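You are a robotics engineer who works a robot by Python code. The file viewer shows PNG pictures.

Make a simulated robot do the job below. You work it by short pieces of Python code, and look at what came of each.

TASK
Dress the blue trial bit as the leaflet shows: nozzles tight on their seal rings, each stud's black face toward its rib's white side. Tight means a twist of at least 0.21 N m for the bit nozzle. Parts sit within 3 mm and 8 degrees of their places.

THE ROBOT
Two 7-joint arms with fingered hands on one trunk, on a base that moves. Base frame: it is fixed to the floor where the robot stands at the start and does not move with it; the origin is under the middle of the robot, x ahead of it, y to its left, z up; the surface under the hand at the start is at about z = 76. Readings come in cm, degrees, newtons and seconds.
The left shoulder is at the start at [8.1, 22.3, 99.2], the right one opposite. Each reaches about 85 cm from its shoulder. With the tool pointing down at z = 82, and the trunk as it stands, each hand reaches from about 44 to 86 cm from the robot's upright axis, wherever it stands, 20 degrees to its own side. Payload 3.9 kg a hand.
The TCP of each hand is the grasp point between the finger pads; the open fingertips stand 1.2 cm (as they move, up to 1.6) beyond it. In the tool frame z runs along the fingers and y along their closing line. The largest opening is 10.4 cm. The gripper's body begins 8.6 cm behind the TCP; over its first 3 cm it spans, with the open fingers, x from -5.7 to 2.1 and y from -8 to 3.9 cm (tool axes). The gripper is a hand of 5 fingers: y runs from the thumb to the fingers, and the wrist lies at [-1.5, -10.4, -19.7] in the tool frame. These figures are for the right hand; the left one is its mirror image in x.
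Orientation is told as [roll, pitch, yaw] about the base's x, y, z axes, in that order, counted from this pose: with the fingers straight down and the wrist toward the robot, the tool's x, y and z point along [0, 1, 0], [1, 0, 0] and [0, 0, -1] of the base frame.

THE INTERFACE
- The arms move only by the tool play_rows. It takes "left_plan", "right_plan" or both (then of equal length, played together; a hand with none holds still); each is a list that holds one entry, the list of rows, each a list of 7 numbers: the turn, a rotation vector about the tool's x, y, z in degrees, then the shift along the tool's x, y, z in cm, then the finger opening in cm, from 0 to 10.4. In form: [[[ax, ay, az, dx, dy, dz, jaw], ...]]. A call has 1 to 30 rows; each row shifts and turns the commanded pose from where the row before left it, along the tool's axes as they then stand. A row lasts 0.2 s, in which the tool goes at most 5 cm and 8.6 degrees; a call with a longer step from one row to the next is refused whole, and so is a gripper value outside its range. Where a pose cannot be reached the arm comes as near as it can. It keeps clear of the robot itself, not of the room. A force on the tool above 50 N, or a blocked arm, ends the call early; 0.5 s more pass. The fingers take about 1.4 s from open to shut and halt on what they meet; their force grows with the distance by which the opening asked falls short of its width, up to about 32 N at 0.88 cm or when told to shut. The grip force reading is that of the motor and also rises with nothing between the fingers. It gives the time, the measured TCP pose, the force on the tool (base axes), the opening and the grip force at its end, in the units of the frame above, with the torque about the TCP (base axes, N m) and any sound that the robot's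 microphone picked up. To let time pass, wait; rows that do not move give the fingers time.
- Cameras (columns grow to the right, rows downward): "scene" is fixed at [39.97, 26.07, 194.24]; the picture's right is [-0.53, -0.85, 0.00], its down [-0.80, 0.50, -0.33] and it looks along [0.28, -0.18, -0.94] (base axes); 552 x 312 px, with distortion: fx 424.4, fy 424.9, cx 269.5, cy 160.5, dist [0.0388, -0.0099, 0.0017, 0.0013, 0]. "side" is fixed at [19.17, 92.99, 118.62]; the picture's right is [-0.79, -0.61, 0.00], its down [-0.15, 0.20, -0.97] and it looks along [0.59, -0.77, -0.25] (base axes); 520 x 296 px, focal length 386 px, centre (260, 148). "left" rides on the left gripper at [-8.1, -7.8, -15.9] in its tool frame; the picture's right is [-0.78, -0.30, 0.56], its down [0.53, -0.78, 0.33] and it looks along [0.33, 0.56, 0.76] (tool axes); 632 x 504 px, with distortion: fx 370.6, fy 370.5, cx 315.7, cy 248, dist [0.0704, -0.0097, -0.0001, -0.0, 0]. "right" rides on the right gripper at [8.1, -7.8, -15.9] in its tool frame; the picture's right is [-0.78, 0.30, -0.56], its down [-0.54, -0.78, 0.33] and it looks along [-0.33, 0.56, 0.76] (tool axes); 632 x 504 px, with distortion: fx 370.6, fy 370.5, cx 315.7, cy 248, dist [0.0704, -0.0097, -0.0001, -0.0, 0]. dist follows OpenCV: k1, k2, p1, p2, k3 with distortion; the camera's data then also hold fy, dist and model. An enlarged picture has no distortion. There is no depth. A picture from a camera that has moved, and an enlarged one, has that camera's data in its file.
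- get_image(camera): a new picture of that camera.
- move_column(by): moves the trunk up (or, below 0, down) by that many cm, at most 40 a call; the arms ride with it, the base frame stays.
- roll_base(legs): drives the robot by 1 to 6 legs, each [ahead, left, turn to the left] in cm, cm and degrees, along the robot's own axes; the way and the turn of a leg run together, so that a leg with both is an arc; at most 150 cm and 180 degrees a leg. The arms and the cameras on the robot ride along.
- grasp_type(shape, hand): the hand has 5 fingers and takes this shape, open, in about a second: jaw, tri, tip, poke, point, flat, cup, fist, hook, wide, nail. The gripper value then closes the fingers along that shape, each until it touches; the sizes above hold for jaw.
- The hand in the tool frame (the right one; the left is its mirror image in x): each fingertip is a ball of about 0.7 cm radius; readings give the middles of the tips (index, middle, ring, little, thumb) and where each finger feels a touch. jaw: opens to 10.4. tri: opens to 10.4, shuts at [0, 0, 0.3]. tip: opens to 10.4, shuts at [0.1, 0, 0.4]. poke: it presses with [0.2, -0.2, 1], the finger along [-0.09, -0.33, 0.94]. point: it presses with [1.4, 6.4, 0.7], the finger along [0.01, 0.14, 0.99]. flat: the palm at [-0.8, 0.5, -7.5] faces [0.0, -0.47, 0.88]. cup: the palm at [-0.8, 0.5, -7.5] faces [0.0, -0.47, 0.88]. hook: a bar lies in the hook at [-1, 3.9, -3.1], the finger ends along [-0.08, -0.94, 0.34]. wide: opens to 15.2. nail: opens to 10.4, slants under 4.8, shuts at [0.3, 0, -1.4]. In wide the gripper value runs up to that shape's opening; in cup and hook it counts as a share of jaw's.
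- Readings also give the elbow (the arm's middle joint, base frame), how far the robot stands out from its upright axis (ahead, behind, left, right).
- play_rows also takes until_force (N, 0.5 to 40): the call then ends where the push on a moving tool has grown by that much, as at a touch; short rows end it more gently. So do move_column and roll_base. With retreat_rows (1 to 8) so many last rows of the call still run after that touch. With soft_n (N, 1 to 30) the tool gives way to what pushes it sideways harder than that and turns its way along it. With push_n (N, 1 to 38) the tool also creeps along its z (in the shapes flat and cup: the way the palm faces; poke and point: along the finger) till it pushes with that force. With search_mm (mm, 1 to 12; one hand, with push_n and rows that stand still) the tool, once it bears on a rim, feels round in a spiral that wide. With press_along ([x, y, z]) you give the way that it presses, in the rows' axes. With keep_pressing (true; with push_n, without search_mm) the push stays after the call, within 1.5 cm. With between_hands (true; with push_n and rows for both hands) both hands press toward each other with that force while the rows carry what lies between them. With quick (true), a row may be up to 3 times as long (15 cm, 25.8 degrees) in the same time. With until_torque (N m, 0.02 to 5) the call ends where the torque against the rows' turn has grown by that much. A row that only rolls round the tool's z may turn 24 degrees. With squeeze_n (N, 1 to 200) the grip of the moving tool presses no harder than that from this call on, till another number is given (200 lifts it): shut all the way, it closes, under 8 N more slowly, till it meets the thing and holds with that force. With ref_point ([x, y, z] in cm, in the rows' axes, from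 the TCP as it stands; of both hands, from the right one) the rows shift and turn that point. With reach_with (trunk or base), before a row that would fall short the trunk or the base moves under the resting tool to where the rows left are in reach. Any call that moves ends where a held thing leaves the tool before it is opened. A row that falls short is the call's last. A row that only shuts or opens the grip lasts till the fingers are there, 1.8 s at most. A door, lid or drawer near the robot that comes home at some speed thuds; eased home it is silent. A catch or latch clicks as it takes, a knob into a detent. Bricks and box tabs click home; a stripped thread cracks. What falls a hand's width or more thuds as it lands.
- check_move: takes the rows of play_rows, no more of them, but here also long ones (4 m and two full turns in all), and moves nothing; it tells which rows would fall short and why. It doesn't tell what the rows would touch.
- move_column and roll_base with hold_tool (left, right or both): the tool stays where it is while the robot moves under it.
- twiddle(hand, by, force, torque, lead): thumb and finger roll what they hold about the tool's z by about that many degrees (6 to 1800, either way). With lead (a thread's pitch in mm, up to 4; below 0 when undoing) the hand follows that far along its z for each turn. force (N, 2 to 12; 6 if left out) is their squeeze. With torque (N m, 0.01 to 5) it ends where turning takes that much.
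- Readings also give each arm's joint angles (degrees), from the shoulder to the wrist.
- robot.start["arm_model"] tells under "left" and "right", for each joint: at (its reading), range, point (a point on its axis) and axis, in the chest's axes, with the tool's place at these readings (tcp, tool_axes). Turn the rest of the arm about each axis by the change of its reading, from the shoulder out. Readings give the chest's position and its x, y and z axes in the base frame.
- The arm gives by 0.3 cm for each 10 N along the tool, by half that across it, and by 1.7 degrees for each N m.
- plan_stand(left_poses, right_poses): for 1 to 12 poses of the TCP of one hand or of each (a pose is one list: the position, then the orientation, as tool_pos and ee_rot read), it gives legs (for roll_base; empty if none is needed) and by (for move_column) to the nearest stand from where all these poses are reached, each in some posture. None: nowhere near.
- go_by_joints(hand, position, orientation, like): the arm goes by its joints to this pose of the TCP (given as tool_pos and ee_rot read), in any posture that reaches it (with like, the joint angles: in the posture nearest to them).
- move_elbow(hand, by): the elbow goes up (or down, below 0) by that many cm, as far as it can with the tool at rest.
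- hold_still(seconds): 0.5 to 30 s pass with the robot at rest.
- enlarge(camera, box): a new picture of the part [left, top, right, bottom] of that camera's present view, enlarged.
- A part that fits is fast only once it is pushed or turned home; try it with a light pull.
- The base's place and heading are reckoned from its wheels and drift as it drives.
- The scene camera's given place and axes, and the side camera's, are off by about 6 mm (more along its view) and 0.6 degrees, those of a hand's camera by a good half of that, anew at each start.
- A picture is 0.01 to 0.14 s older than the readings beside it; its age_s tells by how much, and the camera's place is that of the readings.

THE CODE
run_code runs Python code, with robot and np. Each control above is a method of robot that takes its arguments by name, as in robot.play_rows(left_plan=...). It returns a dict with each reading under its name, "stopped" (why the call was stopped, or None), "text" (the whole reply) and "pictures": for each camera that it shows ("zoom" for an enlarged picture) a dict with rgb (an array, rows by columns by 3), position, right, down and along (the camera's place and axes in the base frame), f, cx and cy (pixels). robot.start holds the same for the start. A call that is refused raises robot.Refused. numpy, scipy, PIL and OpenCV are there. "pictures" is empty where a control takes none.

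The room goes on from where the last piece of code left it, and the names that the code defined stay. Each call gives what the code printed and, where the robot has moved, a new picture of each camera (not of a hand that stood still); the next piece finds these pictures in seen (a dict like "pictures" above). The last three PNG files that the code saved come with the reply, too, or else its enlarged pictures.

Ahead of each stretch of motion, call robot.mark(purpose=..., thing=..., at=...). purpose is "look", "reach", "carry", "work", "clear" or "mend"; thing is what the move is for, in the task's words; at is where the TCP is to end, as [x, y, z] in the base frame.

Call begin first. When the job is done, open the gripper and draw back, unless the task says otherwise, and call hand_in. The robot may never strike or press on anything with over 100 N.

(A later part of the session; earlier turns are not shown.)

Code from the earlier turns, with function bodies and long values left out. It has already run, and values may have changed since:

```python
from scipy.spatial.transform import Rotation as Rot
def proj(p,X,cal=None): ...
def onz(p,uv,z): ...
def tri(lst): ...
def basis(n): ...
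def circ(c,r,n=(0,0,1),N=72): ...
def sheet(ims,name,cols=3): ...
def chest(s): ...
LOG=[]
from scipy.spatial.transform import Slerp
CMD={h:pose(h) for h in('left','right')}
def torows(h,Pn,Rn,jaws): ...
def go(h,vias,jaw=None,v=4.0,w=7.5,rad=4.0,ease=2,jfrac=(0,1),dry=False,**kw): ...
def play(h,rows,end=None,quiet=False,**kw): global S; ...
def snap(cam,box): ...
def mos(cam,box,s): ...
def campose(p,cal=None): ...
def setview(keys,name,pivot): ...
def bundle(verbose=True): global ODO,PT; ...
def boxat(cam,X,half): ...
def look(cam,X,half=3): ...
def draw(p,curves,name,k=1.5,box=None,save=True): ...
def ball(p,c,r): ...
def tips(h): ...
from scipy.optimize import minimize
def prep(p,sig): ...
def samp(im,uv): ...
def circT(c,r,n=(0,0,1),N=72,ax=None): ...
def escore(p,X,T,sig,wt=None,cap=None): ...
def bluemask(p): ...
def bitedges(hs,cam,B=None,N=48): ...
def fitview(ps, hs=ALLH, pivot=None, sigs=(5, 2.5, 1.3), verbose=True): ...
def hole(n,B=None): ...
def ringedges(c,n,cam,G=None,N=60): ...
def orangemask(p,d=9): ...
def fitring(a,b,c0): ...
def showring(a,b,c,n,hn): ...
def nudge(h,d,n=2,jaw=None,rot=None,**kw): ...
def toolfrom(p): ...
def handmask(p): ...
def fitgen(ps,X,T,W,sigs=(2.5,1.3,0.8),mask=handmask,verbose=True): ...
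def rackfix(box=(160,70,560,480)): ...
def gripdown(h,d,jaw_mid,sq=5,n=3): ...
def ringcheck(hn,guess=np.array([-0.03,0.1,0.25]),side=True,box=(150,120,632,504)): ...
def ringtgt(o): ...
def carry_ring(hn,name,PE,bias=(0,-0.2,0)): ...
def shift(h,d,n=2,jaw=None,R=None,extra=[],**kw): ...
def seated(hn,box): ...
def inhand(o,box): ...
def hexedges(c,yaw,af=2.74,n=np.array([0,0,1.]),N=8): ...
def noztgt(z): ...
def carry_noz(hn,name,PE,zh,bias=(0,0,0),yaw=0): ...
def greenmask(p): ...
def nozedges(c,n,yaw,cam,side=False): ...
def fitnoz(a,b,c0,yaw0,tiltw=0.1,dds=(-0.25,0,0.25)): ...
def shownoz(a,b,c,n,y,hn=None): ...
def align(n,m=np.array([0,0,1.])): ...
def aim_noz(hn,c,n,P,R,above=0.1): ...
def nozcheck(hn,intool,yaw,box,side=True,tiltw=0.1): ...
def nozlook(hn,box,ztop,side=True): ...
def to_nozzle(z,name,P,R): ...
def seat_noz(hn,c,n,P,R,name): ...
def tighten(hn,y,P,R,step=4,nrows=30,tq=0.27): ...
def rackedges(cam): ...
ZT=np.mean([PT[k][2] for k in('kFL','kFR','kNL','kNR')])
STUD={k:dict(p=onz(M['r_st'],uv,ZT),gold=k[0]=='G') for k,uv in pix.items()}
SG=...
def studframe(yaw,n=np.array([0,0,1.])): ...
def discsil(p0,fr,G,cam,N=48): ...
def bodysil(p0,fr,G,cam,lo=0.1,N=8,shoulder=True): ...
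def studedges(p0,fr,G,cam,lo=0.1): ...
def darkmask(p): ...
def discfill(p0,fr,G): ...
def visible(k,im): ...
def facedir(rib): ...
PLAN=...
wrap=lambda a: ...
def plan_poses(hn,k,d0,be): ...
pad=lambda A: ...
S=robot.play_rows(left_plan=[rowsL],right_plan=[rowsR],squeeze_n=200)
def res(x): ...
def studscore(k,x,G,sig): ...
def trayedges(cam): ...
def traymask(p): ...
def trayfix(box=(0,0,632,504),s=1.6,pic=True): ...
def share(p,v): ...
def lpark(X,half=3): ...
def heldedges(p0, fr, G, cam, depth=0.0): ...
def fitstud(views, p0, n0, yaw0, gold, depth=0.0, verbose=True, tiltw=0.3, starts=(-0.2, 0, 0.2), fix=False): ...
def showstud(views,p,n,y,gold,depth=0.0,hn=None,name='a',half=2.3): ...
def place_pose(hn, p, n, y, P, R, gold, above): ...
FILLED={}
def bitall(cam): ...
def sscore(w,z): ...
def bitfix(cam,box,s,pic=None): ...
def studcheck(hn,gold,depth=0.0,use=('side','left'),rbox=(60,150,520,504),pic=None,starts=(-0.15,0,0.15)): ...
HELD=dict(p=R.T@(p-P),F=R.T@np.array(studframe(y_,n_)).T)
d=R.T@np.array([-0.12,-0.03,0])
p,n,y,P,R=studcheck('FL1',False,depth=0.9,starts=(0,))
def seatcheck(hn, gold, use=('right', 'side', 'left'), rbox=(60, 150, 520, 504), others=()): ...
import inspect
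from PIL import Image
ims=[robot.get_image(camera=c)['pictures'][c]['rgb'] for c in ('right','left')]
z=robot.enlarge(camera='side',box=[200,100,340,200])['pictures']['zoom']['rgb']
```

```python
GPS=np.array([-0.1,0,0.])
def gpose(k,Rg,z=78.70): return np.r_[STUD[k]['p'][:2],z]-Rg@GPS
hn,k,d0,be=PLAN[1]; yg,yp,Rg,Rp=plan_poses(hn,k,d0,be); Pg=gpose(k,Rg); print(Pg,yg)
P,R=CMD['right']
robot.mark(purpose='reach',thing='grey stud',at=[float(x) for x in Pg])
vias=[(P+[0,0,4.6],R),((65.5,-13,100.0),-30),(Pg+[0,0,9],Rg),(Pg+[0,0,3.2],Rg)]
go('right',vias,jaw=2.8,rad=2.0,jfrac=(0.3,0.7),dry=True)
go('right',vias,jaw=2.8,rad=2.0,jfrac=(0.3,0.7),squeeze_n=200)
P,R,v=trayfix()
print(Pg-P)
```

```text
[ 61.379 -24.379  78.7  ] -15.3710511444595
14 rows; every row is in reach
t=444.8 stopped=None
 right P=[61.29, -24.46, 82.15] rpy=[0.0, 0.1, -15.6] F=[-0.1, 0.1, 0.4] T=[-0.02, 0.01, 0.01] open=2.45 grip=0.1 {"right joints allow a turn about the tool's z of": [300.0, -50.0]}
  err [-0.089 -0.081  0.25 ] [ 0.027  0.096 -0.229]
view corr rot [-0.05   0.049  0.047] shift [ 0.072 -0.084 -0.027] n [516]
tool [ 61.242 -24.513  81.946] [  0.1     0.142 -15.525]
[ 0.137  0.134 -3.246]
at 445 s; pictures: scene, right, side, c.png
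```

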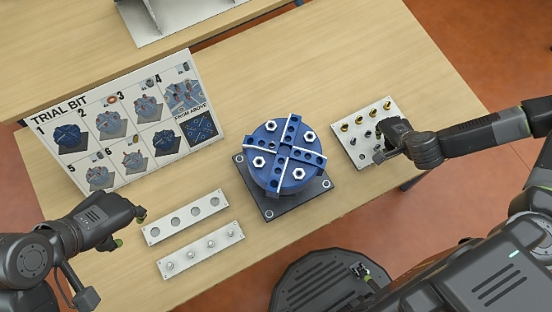

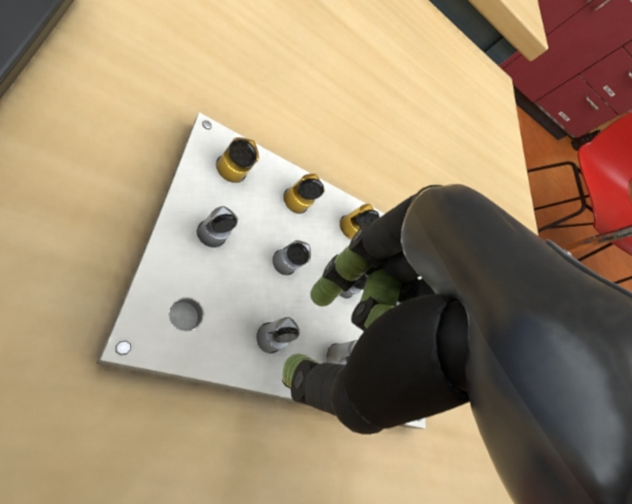

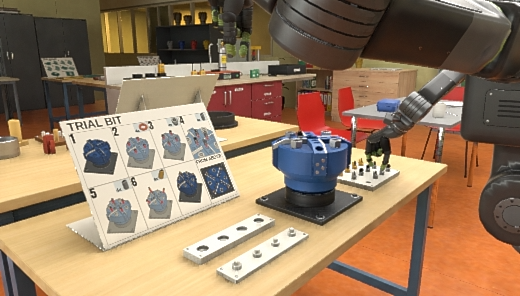

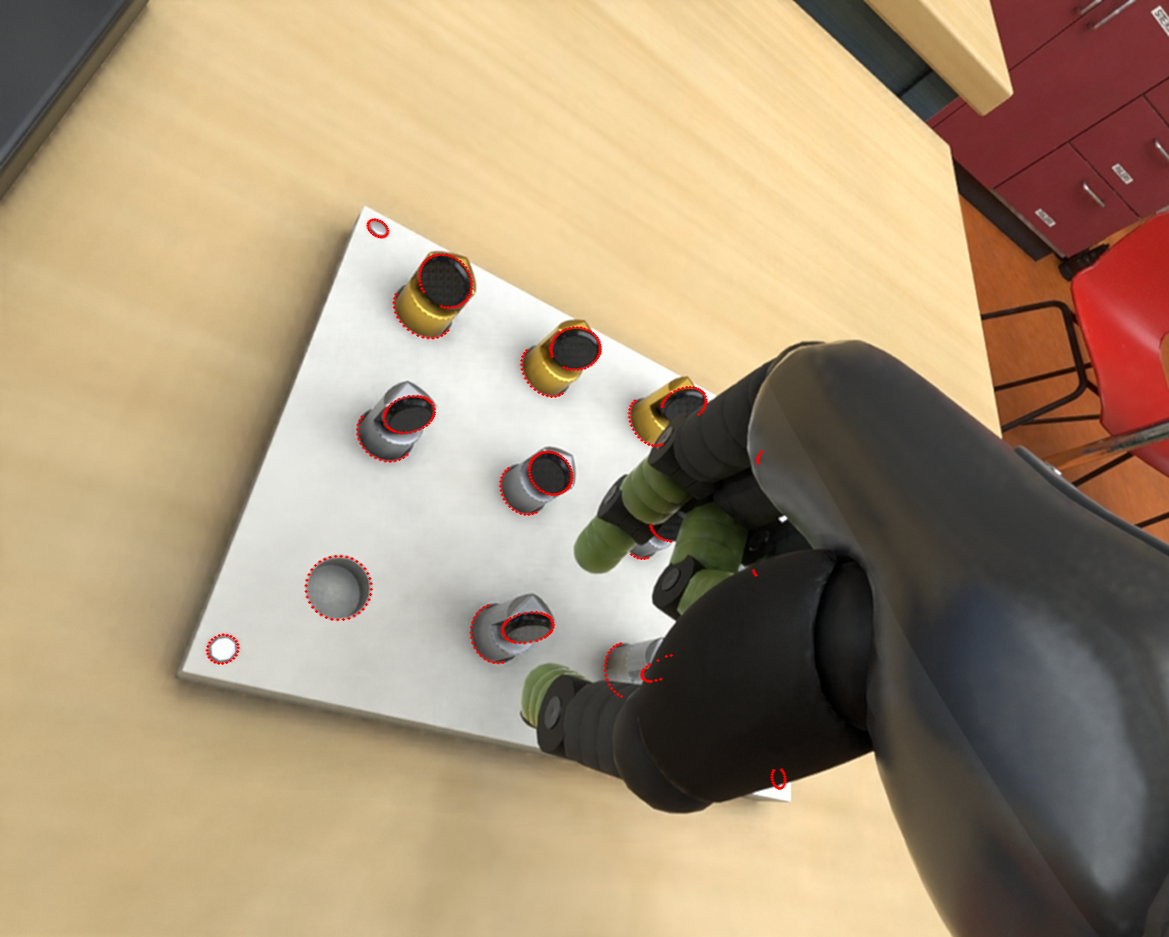

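```python
cm=CMD['right']
p,n,y=seatcheck('FL1',False,use=('side','left','scene'))
a=robot.enlarge(camera='side',box=[280,120,350,160])['pictures']['zoom']['rgb']
b=robot.enlarge(camera='side',box=[85,170,235,240])['pictures']['zoom']['rgb']
Image.fromarray(a).resize((a.shape[1]*2,a.shape[0]*2),Image.LANCZOS).save('b.png')
Image.fromarray(b).resize((b.shape[1]*2,b.shape[0]*2),Image.LANCZOS).save('c.png')
```

```text
view corr rot [-0.156 -0.164  0.086] shift [ 0.062  0.077 -0.1  ] n [1225]
   [72.431  4.853 94.202] [ 0.009 -0.034  0.999] 131.6 -1594.2
FL1 depth 1.6 (on axis 1.55) lateral [-0.008  0.051  0.   ] tilt [ 1.932  0.53  -0.   ] yaw err 0.0
at 445 s; pictures: a.png, b.png, c.png
```

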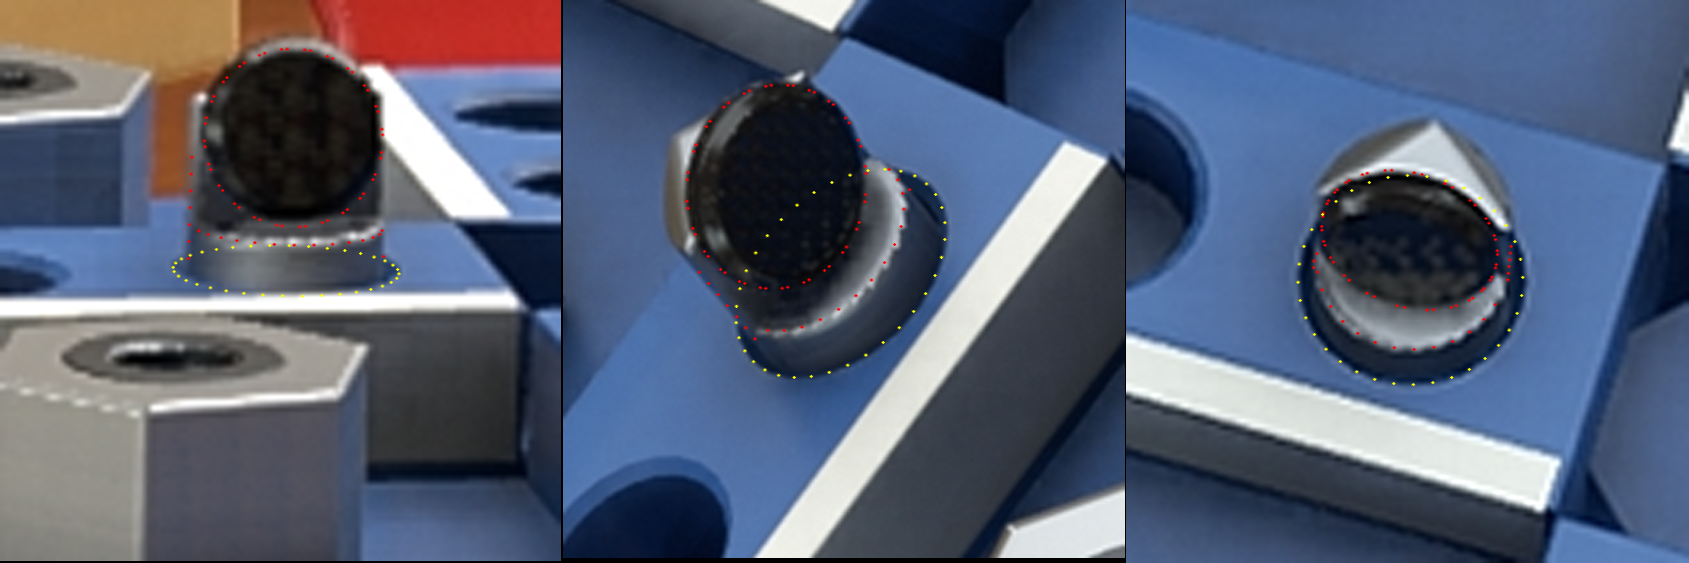

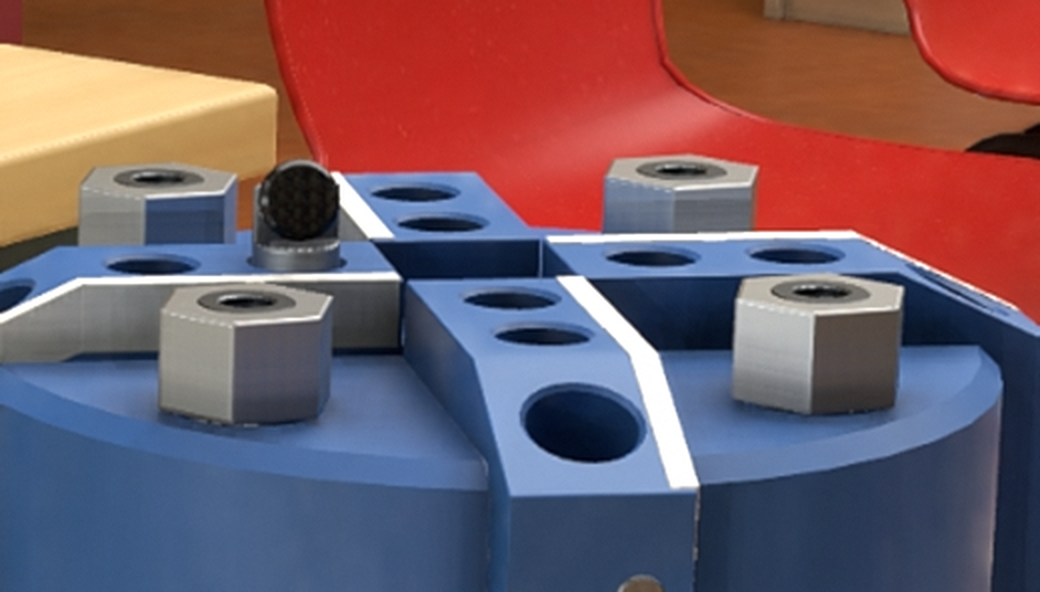

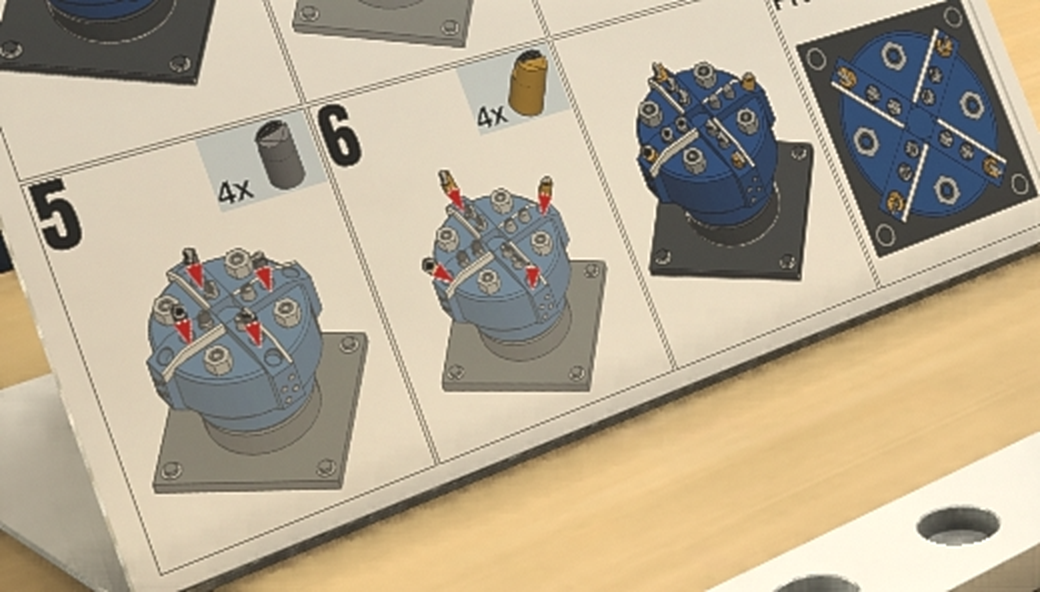

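```python
ims=[]
for h_ in ['FL2','NL1','NL2','NR1','NR2','FR1','NL3','FL3']:
    c_,ax,ro,ri,d=hole(h_); pic=look('scene',c_)
    cur=[(circ(c_,ro,ax,36),(255,255,0))]
    for dep,col in((1.58,(255,0,0)),(1.95,(0,255,0))):
        cur.append((circ(c_-ax*dep,ri,ax,24),col))
    u=proj(pic,c_); h=1.5*pic['f']/np.linalg.norm(campose(pic)[1]-c_)
    pic2=dict(pic); pic2['rgb']=(255*(pic['rgb']/255.)**0.55).astype(np.uint8)
    ims.append(draw(pic2,cur,'x',200/h,box=[u[0]-h,u[1]-h,u[0]+h,u[1]+h],save=False))
sheet(ims,'a',4)
```

```text
at 445 s; pictures: a.png
```

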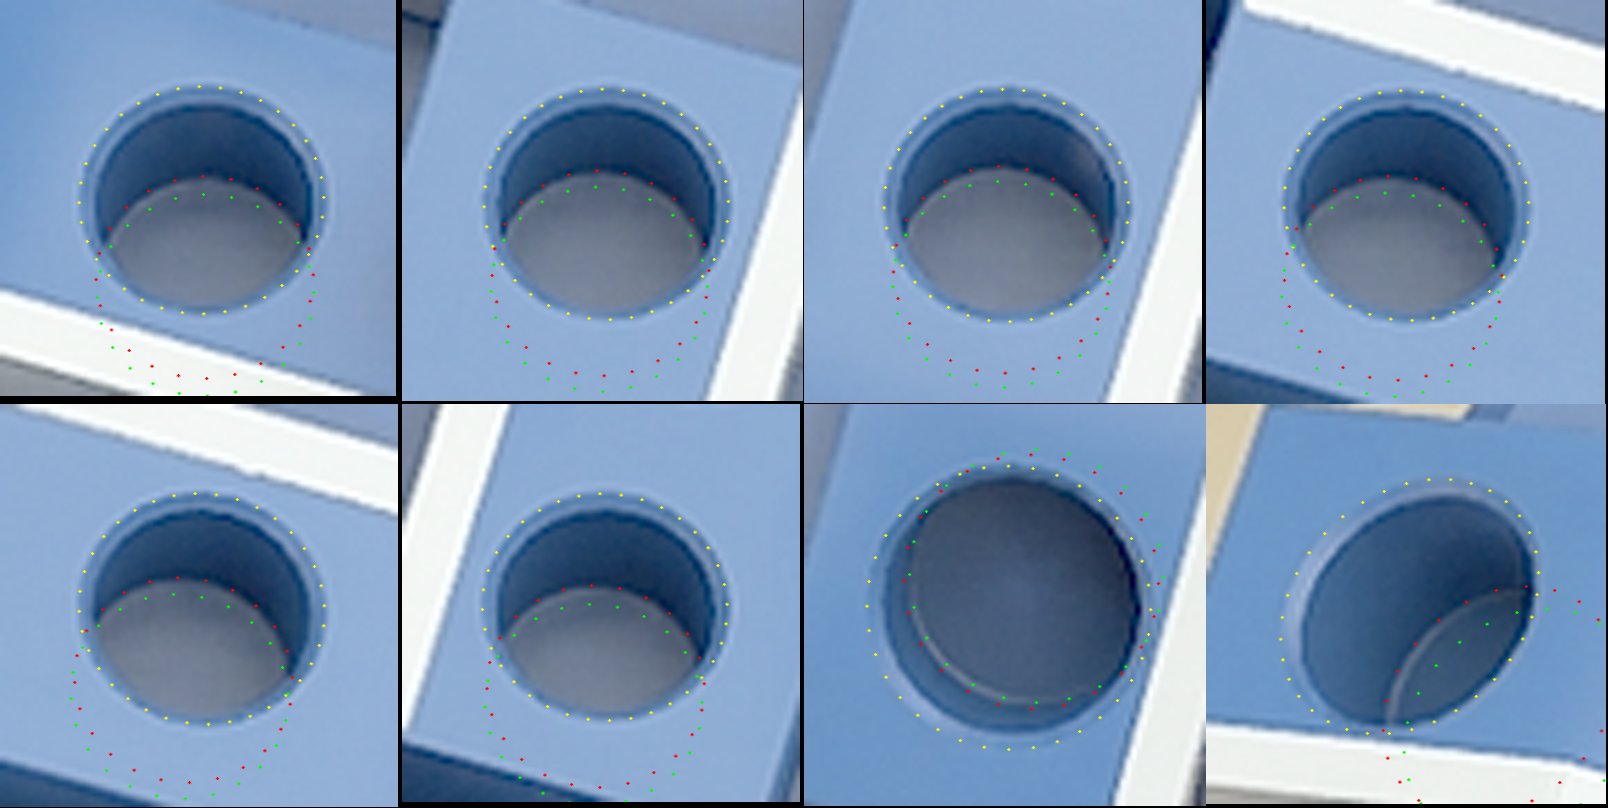

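```python
print([ (l[1][-3:],l[2],l[3].get('right_opening',None)) for l in LOG[-9:-1]][:4])
print([k_ for k_ in S.keys()])
def grab(k,Rg,z=78.70):
    Pg=gpose(k,Rg,z)
    go('right',[(Pg,Rg)],v=1.3,ease=1,until_force=5)
    play('right',[[0,0,0,0,0,0,0]]*2,squeeze_n=8)
    STUD[k]['held']=STUD[k]['gone']=True
    global HELD
    HELD=dict(p=Rg.T@(np.r_[STUD[k]['p'][:2],ZT]-Pg),F=Rg.T@np.array(studframe(STUD[k]['yaw'])).T)
    HELD['p'][:2]=[-0.07,-0.06]; CMD['right']=(Pg,Rg)
    print('held',HELD['p'])
grab(k,Rg)
```

```text
[([[0, 0, 0, 0, 0, 0, 3.7]], {}, 10.37), ([[0.1747827934721743, -0.06441512139709893, -0.02031676886529469, 0.07574271898535107, -0.24277341923525694, 1.512781503141813, 2.8], [0.0, 0.0, 0.0, 0.010866676473113068, -0.033376972397378475, 1.5349302718296087, 2.8], [0.0, 0.0, 0.0, 0.0, 0.0, 0.7679281892859819, 2.8]], {}, 2.98), ([[0, 0, 0, 0.02, -0.06, -0.07, 2.8], [0, 0, 0, 0, 0, 0, 0], [0, 0, 0, 0, 0, 0, 0]], {'squeeze_n': 8}, 1.02), ([[0.0, 0.0, 0.0, -0.00016038026430697697, -0.004166754256035235, -0.6499866248140403, 0.0], [0.0, 0.0, 0.0, -0.00016038026430697348, -0.0041667542560351436, -0.6499866248140261, 0.0], [0.0, 0.0, 0.0, -8.019013215348849e-05, -0.0020833771280176173, -0.3249933124070202, 0.0]], {}, 1.0)]
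['stopped', 'text', 'clock', 'left_tool_pos', 'left_ee_rot', 'left_force', 'left_ft_torque', 'left_opening', 'left_grip_force', 'left_shape', 'left_fingertips', 'left_joint angles', 'left_elbow', 'right_tool_pos', 'right_ee_rot', 'right_force', 'right_ft_torque', 'right_opening', 'right_grip_force', 'right_shape', 'right_fingertips', 'right_joint angles', 'right_elbow', "right joints allow a turn about the tool's z of", 'trunk travel left (down, up)', 'robot x, y, heading', 'stands out', 'chest position', 'chest axes', 'pictures']
t=446.7 stopped=None
 right P=[61.31, -24.52, 78.93] rpy=[-0.2, 0.3, -14.9] F=[0.5, -0.5, -0.6] T=[-0.02, -0.04, 0.01] open=2.45 grip=0.0 {"right joints allow a turn about the tool's z of": [300.0, -50.0]}
  err [-0.069 -0.141  0.23 ] [-0.115  0.342  0.472]
t=448.6 stopped=None
 right P=[61.28, -24.51, 78.92] rpy=[-0.2, 0.3, -14.9] F=[-0.3, 0.3, 0.1] T=[0.01, -0.02, -0.01] open=0.97 grip=8.2 {"right joints allow a turn about the tool's z of": [300.0, -50.0]}
held [-0.07  -0.06   1.067]
at 449 s; pictures: scene, right, side
```

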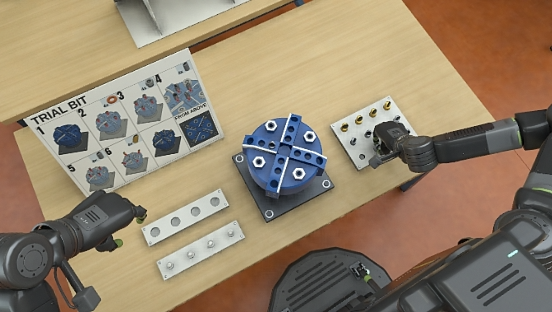

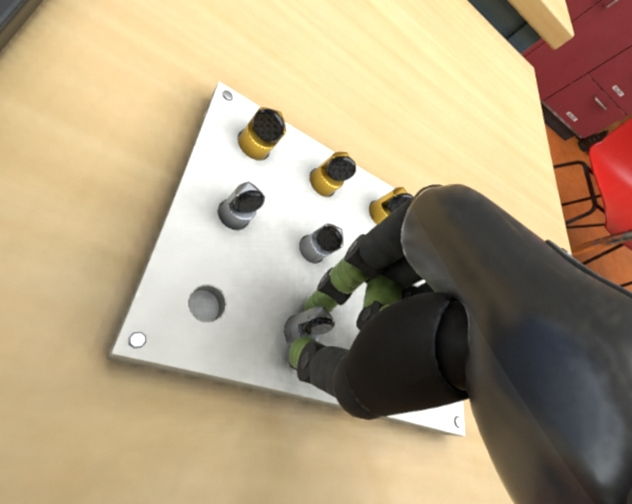

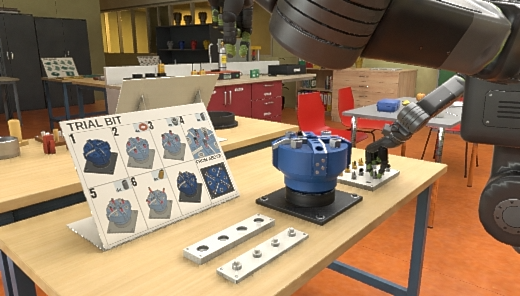

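```python
def heldworld():
    P,R=CMD['right']; p=P+R@HELD['p']; Fw=R@HELD['F']; n=Fw[:,2]; f0=align(n)@Fw[:,0]
    return p,n,np.degrees(np.arctan2(f0[1],f0[0])),P,R
def carry(hn,gold,mid=(64.5,-14,99.5),above=0.6,over=2.8,dry=False,extra=[]):
    p,n,y,P,R=heldworld(); Pp,Rp=place_pose(hn,p,n,y,P,R,gold,above); ax=hole(hn)[1]
    Rm=Slerp([0,1],Rot.from_matrix([R,Rp]))(0.55).as_matrix()
    vias=[(P+[0,0,5],R),(mid,Rm)]+extra+[(Pp+ax*over,Rp),(Pp,Rp)]
    if dry: return go('right',vias,rad=2.0,ease=4,dry=True)
    robot.mark(purpose='carry',thing=('gold' if gold else 'grey')+' stud',at=[float(x) for x in Pp-ax*(above+0.85)])
    return go('right',vias,rad=2.0,ease=4)
carry(hn,False,dry=True)
carry(hn,False)
p,n,y,P,R=studcheck(hn,False)
```

```text
16 rows; every row is in reach
t=452.8 stopped=None
 right P=[67.91, 5.2, 97.4] rpy=[-0.1, 0.0, 21.6] F=[-0.1, -0.8, -0.2] T=[0.03, 0.02, -0.01] open=0.98 grip=7.5 {"right joints allow a turn about the tool's z of": [320.0, -40.0]}
  err [-0.015  0.164 -0.065] [-0.093 -0.037 -0.041]
view corr rot [0.009 0.007 0.041] shift [-0.04   0.086  0.031] n [821]
view corr rot [-0.067 -0.079  0.037] shift [0.064 0.008 0.015] n [895]
   [67.687  5.322 96.296] [-0.038  0.012  0.999] -138.7 -1323.7
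   [67.686  5.32  96.294] [-0.036  0.012  0.999] -139.0 -1322.0
   [67.704  5.301 96.278] [-0.    -0.021  1.   ] -132.9 -1337.9
tool [67.676  5.25  97.346] [ 0.057 -0.008 21.603] | tip lateral [-0.191  0.368  0.   ] height 0.48 tilt [ 1.195 -0.024  0.   ] yaw err 5.5 | in tool [0.035 0.045 1.068] [-0.018 -0.008 -1.   ]
at 453 s; pictures: scene, right, side, a.png
```

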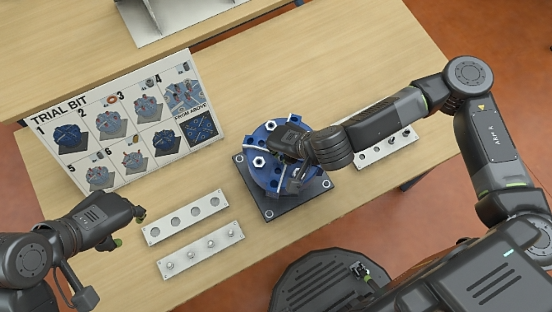

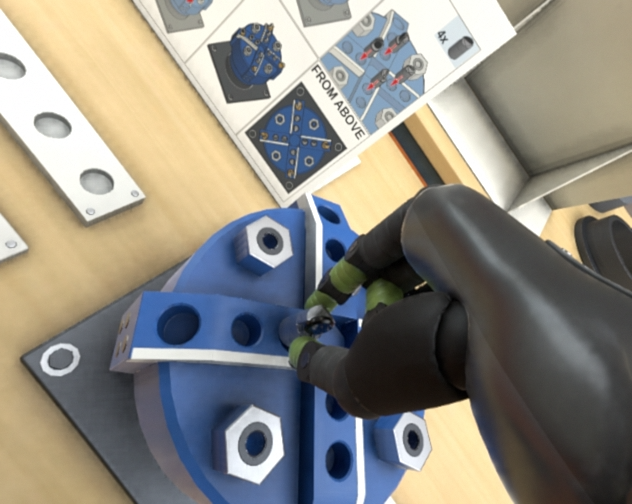

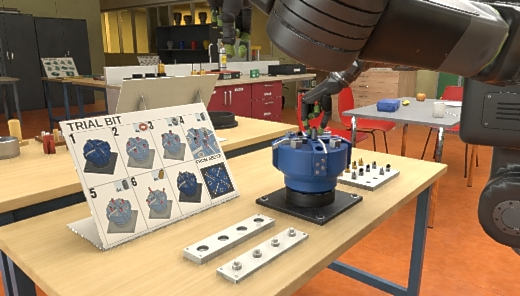

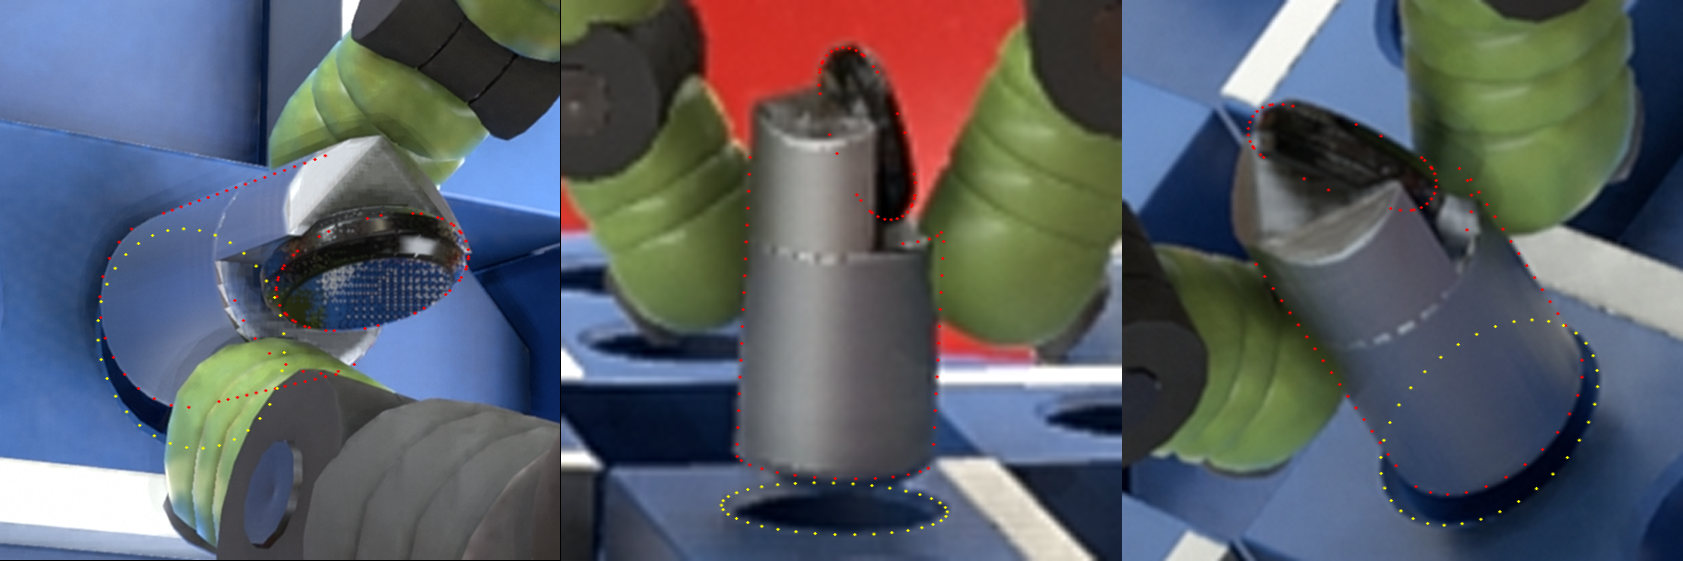

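```python
v=bitfix('right',(60,150,520,504),2); P,R=toolfrom(v)
vr=share(look('right',p+n*1.2,1.7),v); vs=look('side',p+n*0.7); vl0=bitfix('left',[305,45,445,175],4.5); vl=share(look('left',p+n*0.7),vl0)
VV=[(vr,1),(vs,1),(vl,1)]
def fitfix(views,p0,n0,y0,gold,depth=0.0,tilt=True):
    G=SG[gold]; e1,e2,_=basis(n0)
    def un(x):
        n=n0+0.04*(x[3]*e1+x[4]*e2)*tilt; n/=np.linalg.norm(n); return p0+x[:3]*0.1+(n0-n)*1.0,n
    x=np.zeros(5)
    for sg in(0.025,0.011):
        p,n=un(x); fr=np.array(studframe(y0,n)); Es=[]; sigs=[]
        for pic,w in views:
            cam=campose(pic)[1]; X,T,W=heldedges(p,tuple(fr),G,cam,depth); W=W*samp(greenmask(pic),proj(pic,X)); m=W>0.05
            Es.append(((X[m]-p)@fr.T,T[m]@fr.T,W[m])); sigs.append(round(max(0.8,sg*pic['f']/np.linalg.norm(cam-p)),1))
        def parts(x):
            p,n=un(x); fr=np.array(studframe(y0,n)); return [w*escore(pic,p+E[0]@fr,E[1]@fr,sig,E[2]) for (pic,w),sig,E in zip(views,sigs,Es)]
        r=minimize(lambda x:-sum(parts(x))+0.1*(x**2).sum()+0.3*(x[3:]**2).sum(),x,method='BFGS',options=dict(eps=0.02,maxiter=30)); x=r.x
    return un(x)+(np.array(parts(x)),)
res={}
for yy in np.arange(-144,-127,2.):
    res[yy]=fitfix(VV,p,n,yy,False); print(yy,*res[yy],res[yy][2].sum())
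ims=[]
for yy in(-138,-132):
    for pic,w in VV:
        pp,nn,_=res[yy]; cam=campose(pic)[1]; X,T,W=heldedges(pp,studframe(yy,nn),SG[False],cam,0); u=proj(pic,pp+nn*1.6); h=1.2*pic['f']/np.linalg.norm(cam-pp)
        pic2=dict(pic); pic2['rgb']=(255*(pic['rgb']/255.)**0.6).astype(np.uint8)
        ims.append(draw(pic2,[(X[W>0],(255,0,0))],'x',280/h,box=[u[0]-h,u[1]-h,u[0]+h,u[1]+h],save=False))
sheet(ims,'a',3)
```

```text
view corr rot [-0.032 -0.068  0.028] shift [-0.041  0.084  0.023] n [817]
view corr rot [-0.064 -0.086  0.032] shift [0.065 0.004 0.014] n [893]
-144.0 [67.685  5.322 96.299] [-0.028  0.019  0.999] [380.987 496.103 364.287] 1241.3775107728288
-142.0 [67.685  5.319 96.297] [-0.023  0.008  1.   ] [368.768 531.293 351.994] 1252.0545074469749
-140.0 [67.679  5.317 96.3  ] [-0.035  0.014  0.999] [399.89  547.627 365.355] 1312.8716712903563
-138.0 [67.676  5.32  96.305] [-0.037  0.012  0.999] [412.005 561.717 371.14 ] 1344.861956441745
-136.0 [67.693  5.309 96.29 ] [-0.012 -0.012  1.   ] [389.819 574.566 343.78 ] 1308.1654681748964
-134.0 [67.696  5.303 96.289] [-0.002 -0.02   1.   ] [375.465 576.066 352.519] 1304.050805735284
-132.0 [67.702  5.302 96.278] [-0.003 -0.022  1.   ] [380.972 577.058 369.69 ] 1327.7202655408091
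-130.0 [67.7    5.293 96.276] [-0.004 -0.025  1.   ] [378.58  560.459 390.902] 1329.9410856708112
-128.0 [67.711  5.292 96.263] [ 0.004 -0.025  1.   ] [366.059 554.968 364.852] 1285.8789497420464
at 453 s; pictures: a.png
```

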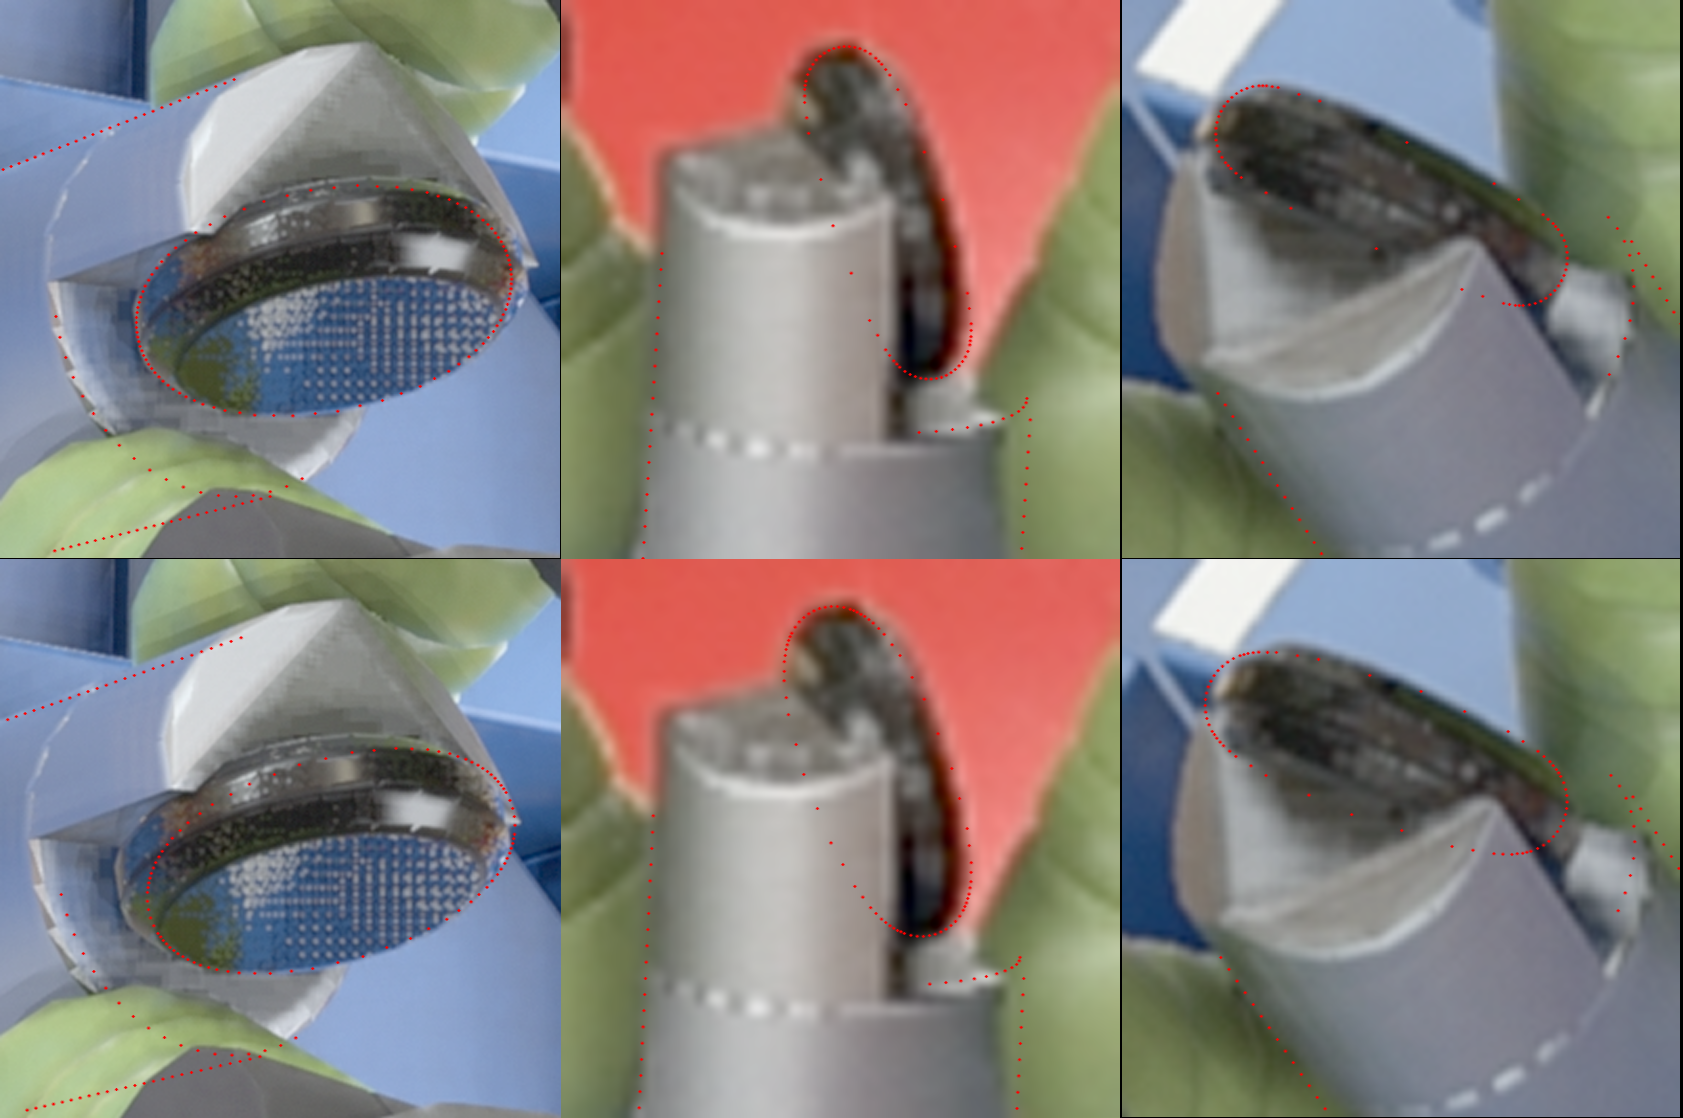

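```python
pp,nn,_=res[-138]; cam=campose(vr)[1]; u=proj(vr,pp+nn*1.6); h=1.2*vr['f']/np.linalg.norm(cam-pp)
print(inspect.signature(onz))
A=np.array([[192,232],[537,265]])*h/280+u-h
for zz in(1.7,1.8,1.9):
    Q=[onz(vr,a,pp[2]+zz) for a in A]; d=Q[1]-Q[0]; fr=np.array(studframe(-138,nn)); print(zz,np.degrees(np.arctan2(d[1],d[0]))-90,np.linalg.norm(d),[fr@(q-pp) for q in Q])
```

```text
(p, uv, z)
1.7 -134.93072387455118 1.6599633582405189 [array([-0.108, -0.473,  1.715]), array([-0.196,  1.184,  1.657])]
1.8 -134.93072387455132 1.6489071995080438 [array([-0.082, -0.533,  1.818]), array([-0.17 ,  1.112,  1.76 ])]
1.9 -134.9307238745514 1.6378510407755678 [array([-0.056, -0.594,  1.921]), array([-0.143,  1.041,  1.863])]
at 453 s; pictures: none, as the robot has not moved
```

```python
def cropuv(pic,xy):
    cam=campose(pic)[1]; u=proj(pic,pp+nn*1.6); h=1.2*pic['f']/np.linalg.norm(cam-pp); return np.array(xy)*h/280+u-h
fr=np.array(studframe(-136,nn))
for nm,pts in(('corner',[(192,232),(329,200),(350,240)]),('apex',[(350,48),(104,160),(83,358)]),('foot',[(50,282),(329,440),(468,418)])):
    try:
        X=tri([(pic,cropuv(pic,q)) for (pic,w),q in zip(VV,pts)])
        X=X[0] if isinstance(X,tuple) else X
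        print(nm,fr@(X-pp),[proj(pic,X)-cropuv(pic,q) for (pic,w),q in zip(VV,pts)])
    except Exception as e: print(e)
```

```text
corner [-0.022 -0.71   2.124] [array([0.372, 1.004]), array([-0.37 , -0.123]), array([ 0.563, -0.065])]
apex [-0.806  0.032  2.132] [array([2.901, 1.034]), array([-0.465, -0.332]), array([1.656, 0.606])]
foot [ 0.004 -0.756  1.095] [array([-0.872,  1.863]), array([-1.017, -0.02 ]), array([ 0.807, -1.163])]
at 453 s; pictures: none, as the robot has not moved
```

```python
SG[False].update(zc=2.14,lc=0.75); SG[True].update(zc=2.36,lc=0.90)
heldedges0=heldedges
def heldedges(p0,fr,G,cam,depth=0.0):
    X0,T0,W0=heldedges0(p0,fr,G,cam,depth); Fm=np.array(fr); v=Fm@(cam-p0); v/=np.linalg.norm(v)
    zc,lc,rb=G['zc'],G['lc'],G['rb']; L=[];T=[]
    def line(a,b,m):
        a,b=np.array(a),np.array(b); t=np.linspace(0.08,0.92,m)[:,None]; L.append(a+(b-a)*t); T.append(np.tile((b-a)/np.linalg.norm(b-a),(m,1)))
    for s_ in(-1,1):
        line((-rb+0.02,0,zc),(-0.01,s_*lc,zc),16); line((0,s_*(rb-0.02),G['hs']),(0,s_*(rb-0.02),zc-0.05),14)
    L=np.vstack(L); T=np.vstack(T)
    def hidden(L):
        Q=L[:,None,:]+np.arange(0.12,2.2,0.06)[None,:,None]*v; ta=np.radians(G['tau']); m=np.array([np.cos(ta),0,np.sin(ta)]); D=Q-[G['f'],0,G['h']]
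        dn=D@m; dr=np.linalg.norm(D-dn[...,None]*m,axis=2); disc=(np.abs(dn)<G['t'])&(dr<G['r']+G['t']*0.7)
        rr=np.hypot(Q[...,0],Q[...,1]); body=(rr<rb-0.04)&((Q[...,2]<G['hs']-0.03)|((Q[...,0]<-0.04)&(Q[...,2]<zc-0.2)))
        top=(Q[...,0]<-0.04)&(Q[...,2]<zc-0.03+0.5*(lc-np.abs(Q[...,0])-np.abs(Q[...,1])))&(np.abs(Q[...,0])+np.abs(Q[...,1])<lc)
        return disc.any(1),(body|top).any(1)
    d_,b_=hidden(L); W=1.0*~(d_|b_)
    L0=(X0[:96]-p0)@Fm.T; W0=W0.copy(); W0[:96]*=~hidden(L0)[1]
    return np.vstack([X0,p0+L@Fm]),np.vstack([T0,T@Fm]),np.r_[W0,W]
for yy in np.arange(-142,-129,2.):
    res[yy]=fitfix(VV,pp,nn,yy,False); print(yy,*res[yy],res[yy][2].sum())
p,n,y=fitstud(VV,pp,nn,-136,False,starts=(-0.1,0,0.1)); showstud(VV,p,n,y,False,0,hn,half=1.8)
```

```text
-142.0 [67.676  5.323 96.313] [-0.037  0.014  0.999] [463.042 621.579 443.444] 1528.0647836565827
-140.0 [67.674  5.324 96.309] [-0.037  0.012  0.999] [483.362 646.76  468.408] 1598.529842118163
-138.0 [67.68   5.315 96.301] [-0.03   0.007  1.   ] [515.653 643.106 485.27 ] 1644.0285328952507
-136.0 [67.682  5.317 96.304] [-0.031  0.013  0.999] [514.628 656.903 470.447] 1641.9786415614424
-134.0 [67.693  5.308 96.28 ] [-0.018 -0.003  1.   ] [463.103 643.979 459.088] 1566.1703782264685
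-132.0 [67.69   5.314 96.294] [-0.019  0.004  1.   ] [454.802 647.255 435.232] 1537.2888879522848
-130.0 [67.691  5.315 96.286] [-0.016 -0.001  1.   ] [438.029 615.937 451.47 ] 1505.4363949322624
   [67.682  5.318 96.301] [-0.031  0.008  0.999] -137.2 -1674.8
   [67.681  5.319 96.304] [-0.031  0.006  1.   ] -137.4 -1672.8
   [67.679  5.319 96.31 ] [-0.029  0.009  1.   ] -137.1 -1672.3
at 453 s; pictures: a.png
```

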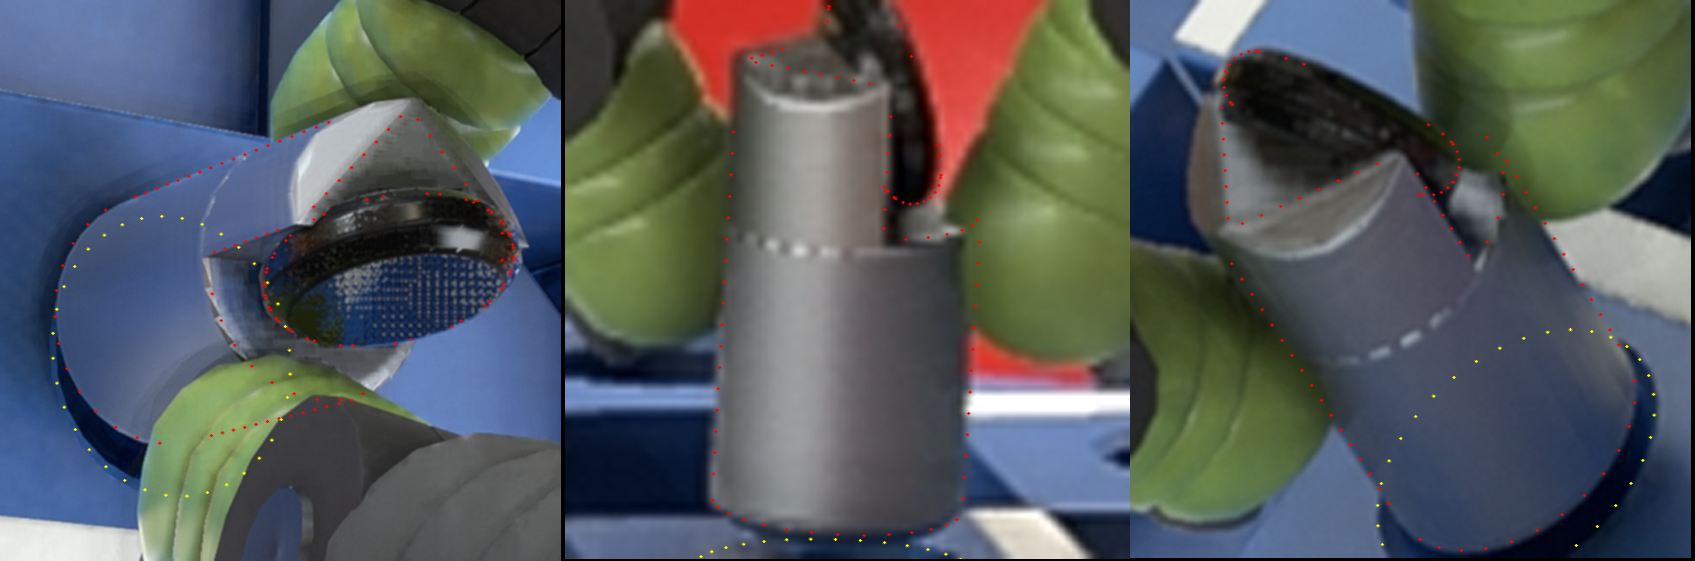

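```python
def sethold(p,n,y,P,R):
    HELD['p']=R.T@(p-P); HELD['F']=R.T@np.array(studframe(y,n)).T; CMD['right']=(P,R)
def lower(hn,gold,above=0.05):
    p,n,y,P,R=heldworld(); Pp,Rp=place_pose(hn,p,n,y,P,R,gold,above); ax=hole(hn)[1]
    dP=Pp-P; lat=dP-ax*(dP@ax)
    go('right',[(P+lat+ax*(dP@ax)*0.4,Rp),(Pp,Rp)],v=0.4,rad=0.1,ease=0,until_force=4)
sethold(p,n,y,P,R); lower(hn,False)
p,n,y,P,R=studcheck(hn,False,starts=(-0.1,0.1))
```

```text
t=453.6 stopped=None
 right P=[68.2, 4.9, 96.92] rpy=[0.6, 1.9, 20.7] F=[0.1, -0.2, -0.5] T=[-0.02, 0.0, -0.01] open=0.98 grip=7.9 {"right joints allow a turn about the tool's z of": [320.0, -40.0]}
  err [0.281 0.03  0.035] [-0.597  0.297  0.256]
view corr rot [-0.05   0.027  0.045] shift [-0.047 -0.223  0.01 ] n [804]
view corr rot [-0.084 -0.094  0.019] shift [0.072 0.008 0.008] n [896]
   [67.881  4.962 95.835] [-0.     0.007  1.   ] -138.8 -1652.6
   [67.876  4.962 95.835] [0.003 0.006 1.   ] -138.9 -1650.3
tool [67.903  4.884 96.846] [ 0.792  1.683 20.841] | tip lateral [-0.015  0.007  0.   ] height 0.04 tilt [-0.423 -0.026  0.   ] yaw err -0.4 | in tool [0.067 0.036 1.011] [ 0.021 -0.027 -0.999]
at 454 s; pictures: scene, right, side, a.png
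```

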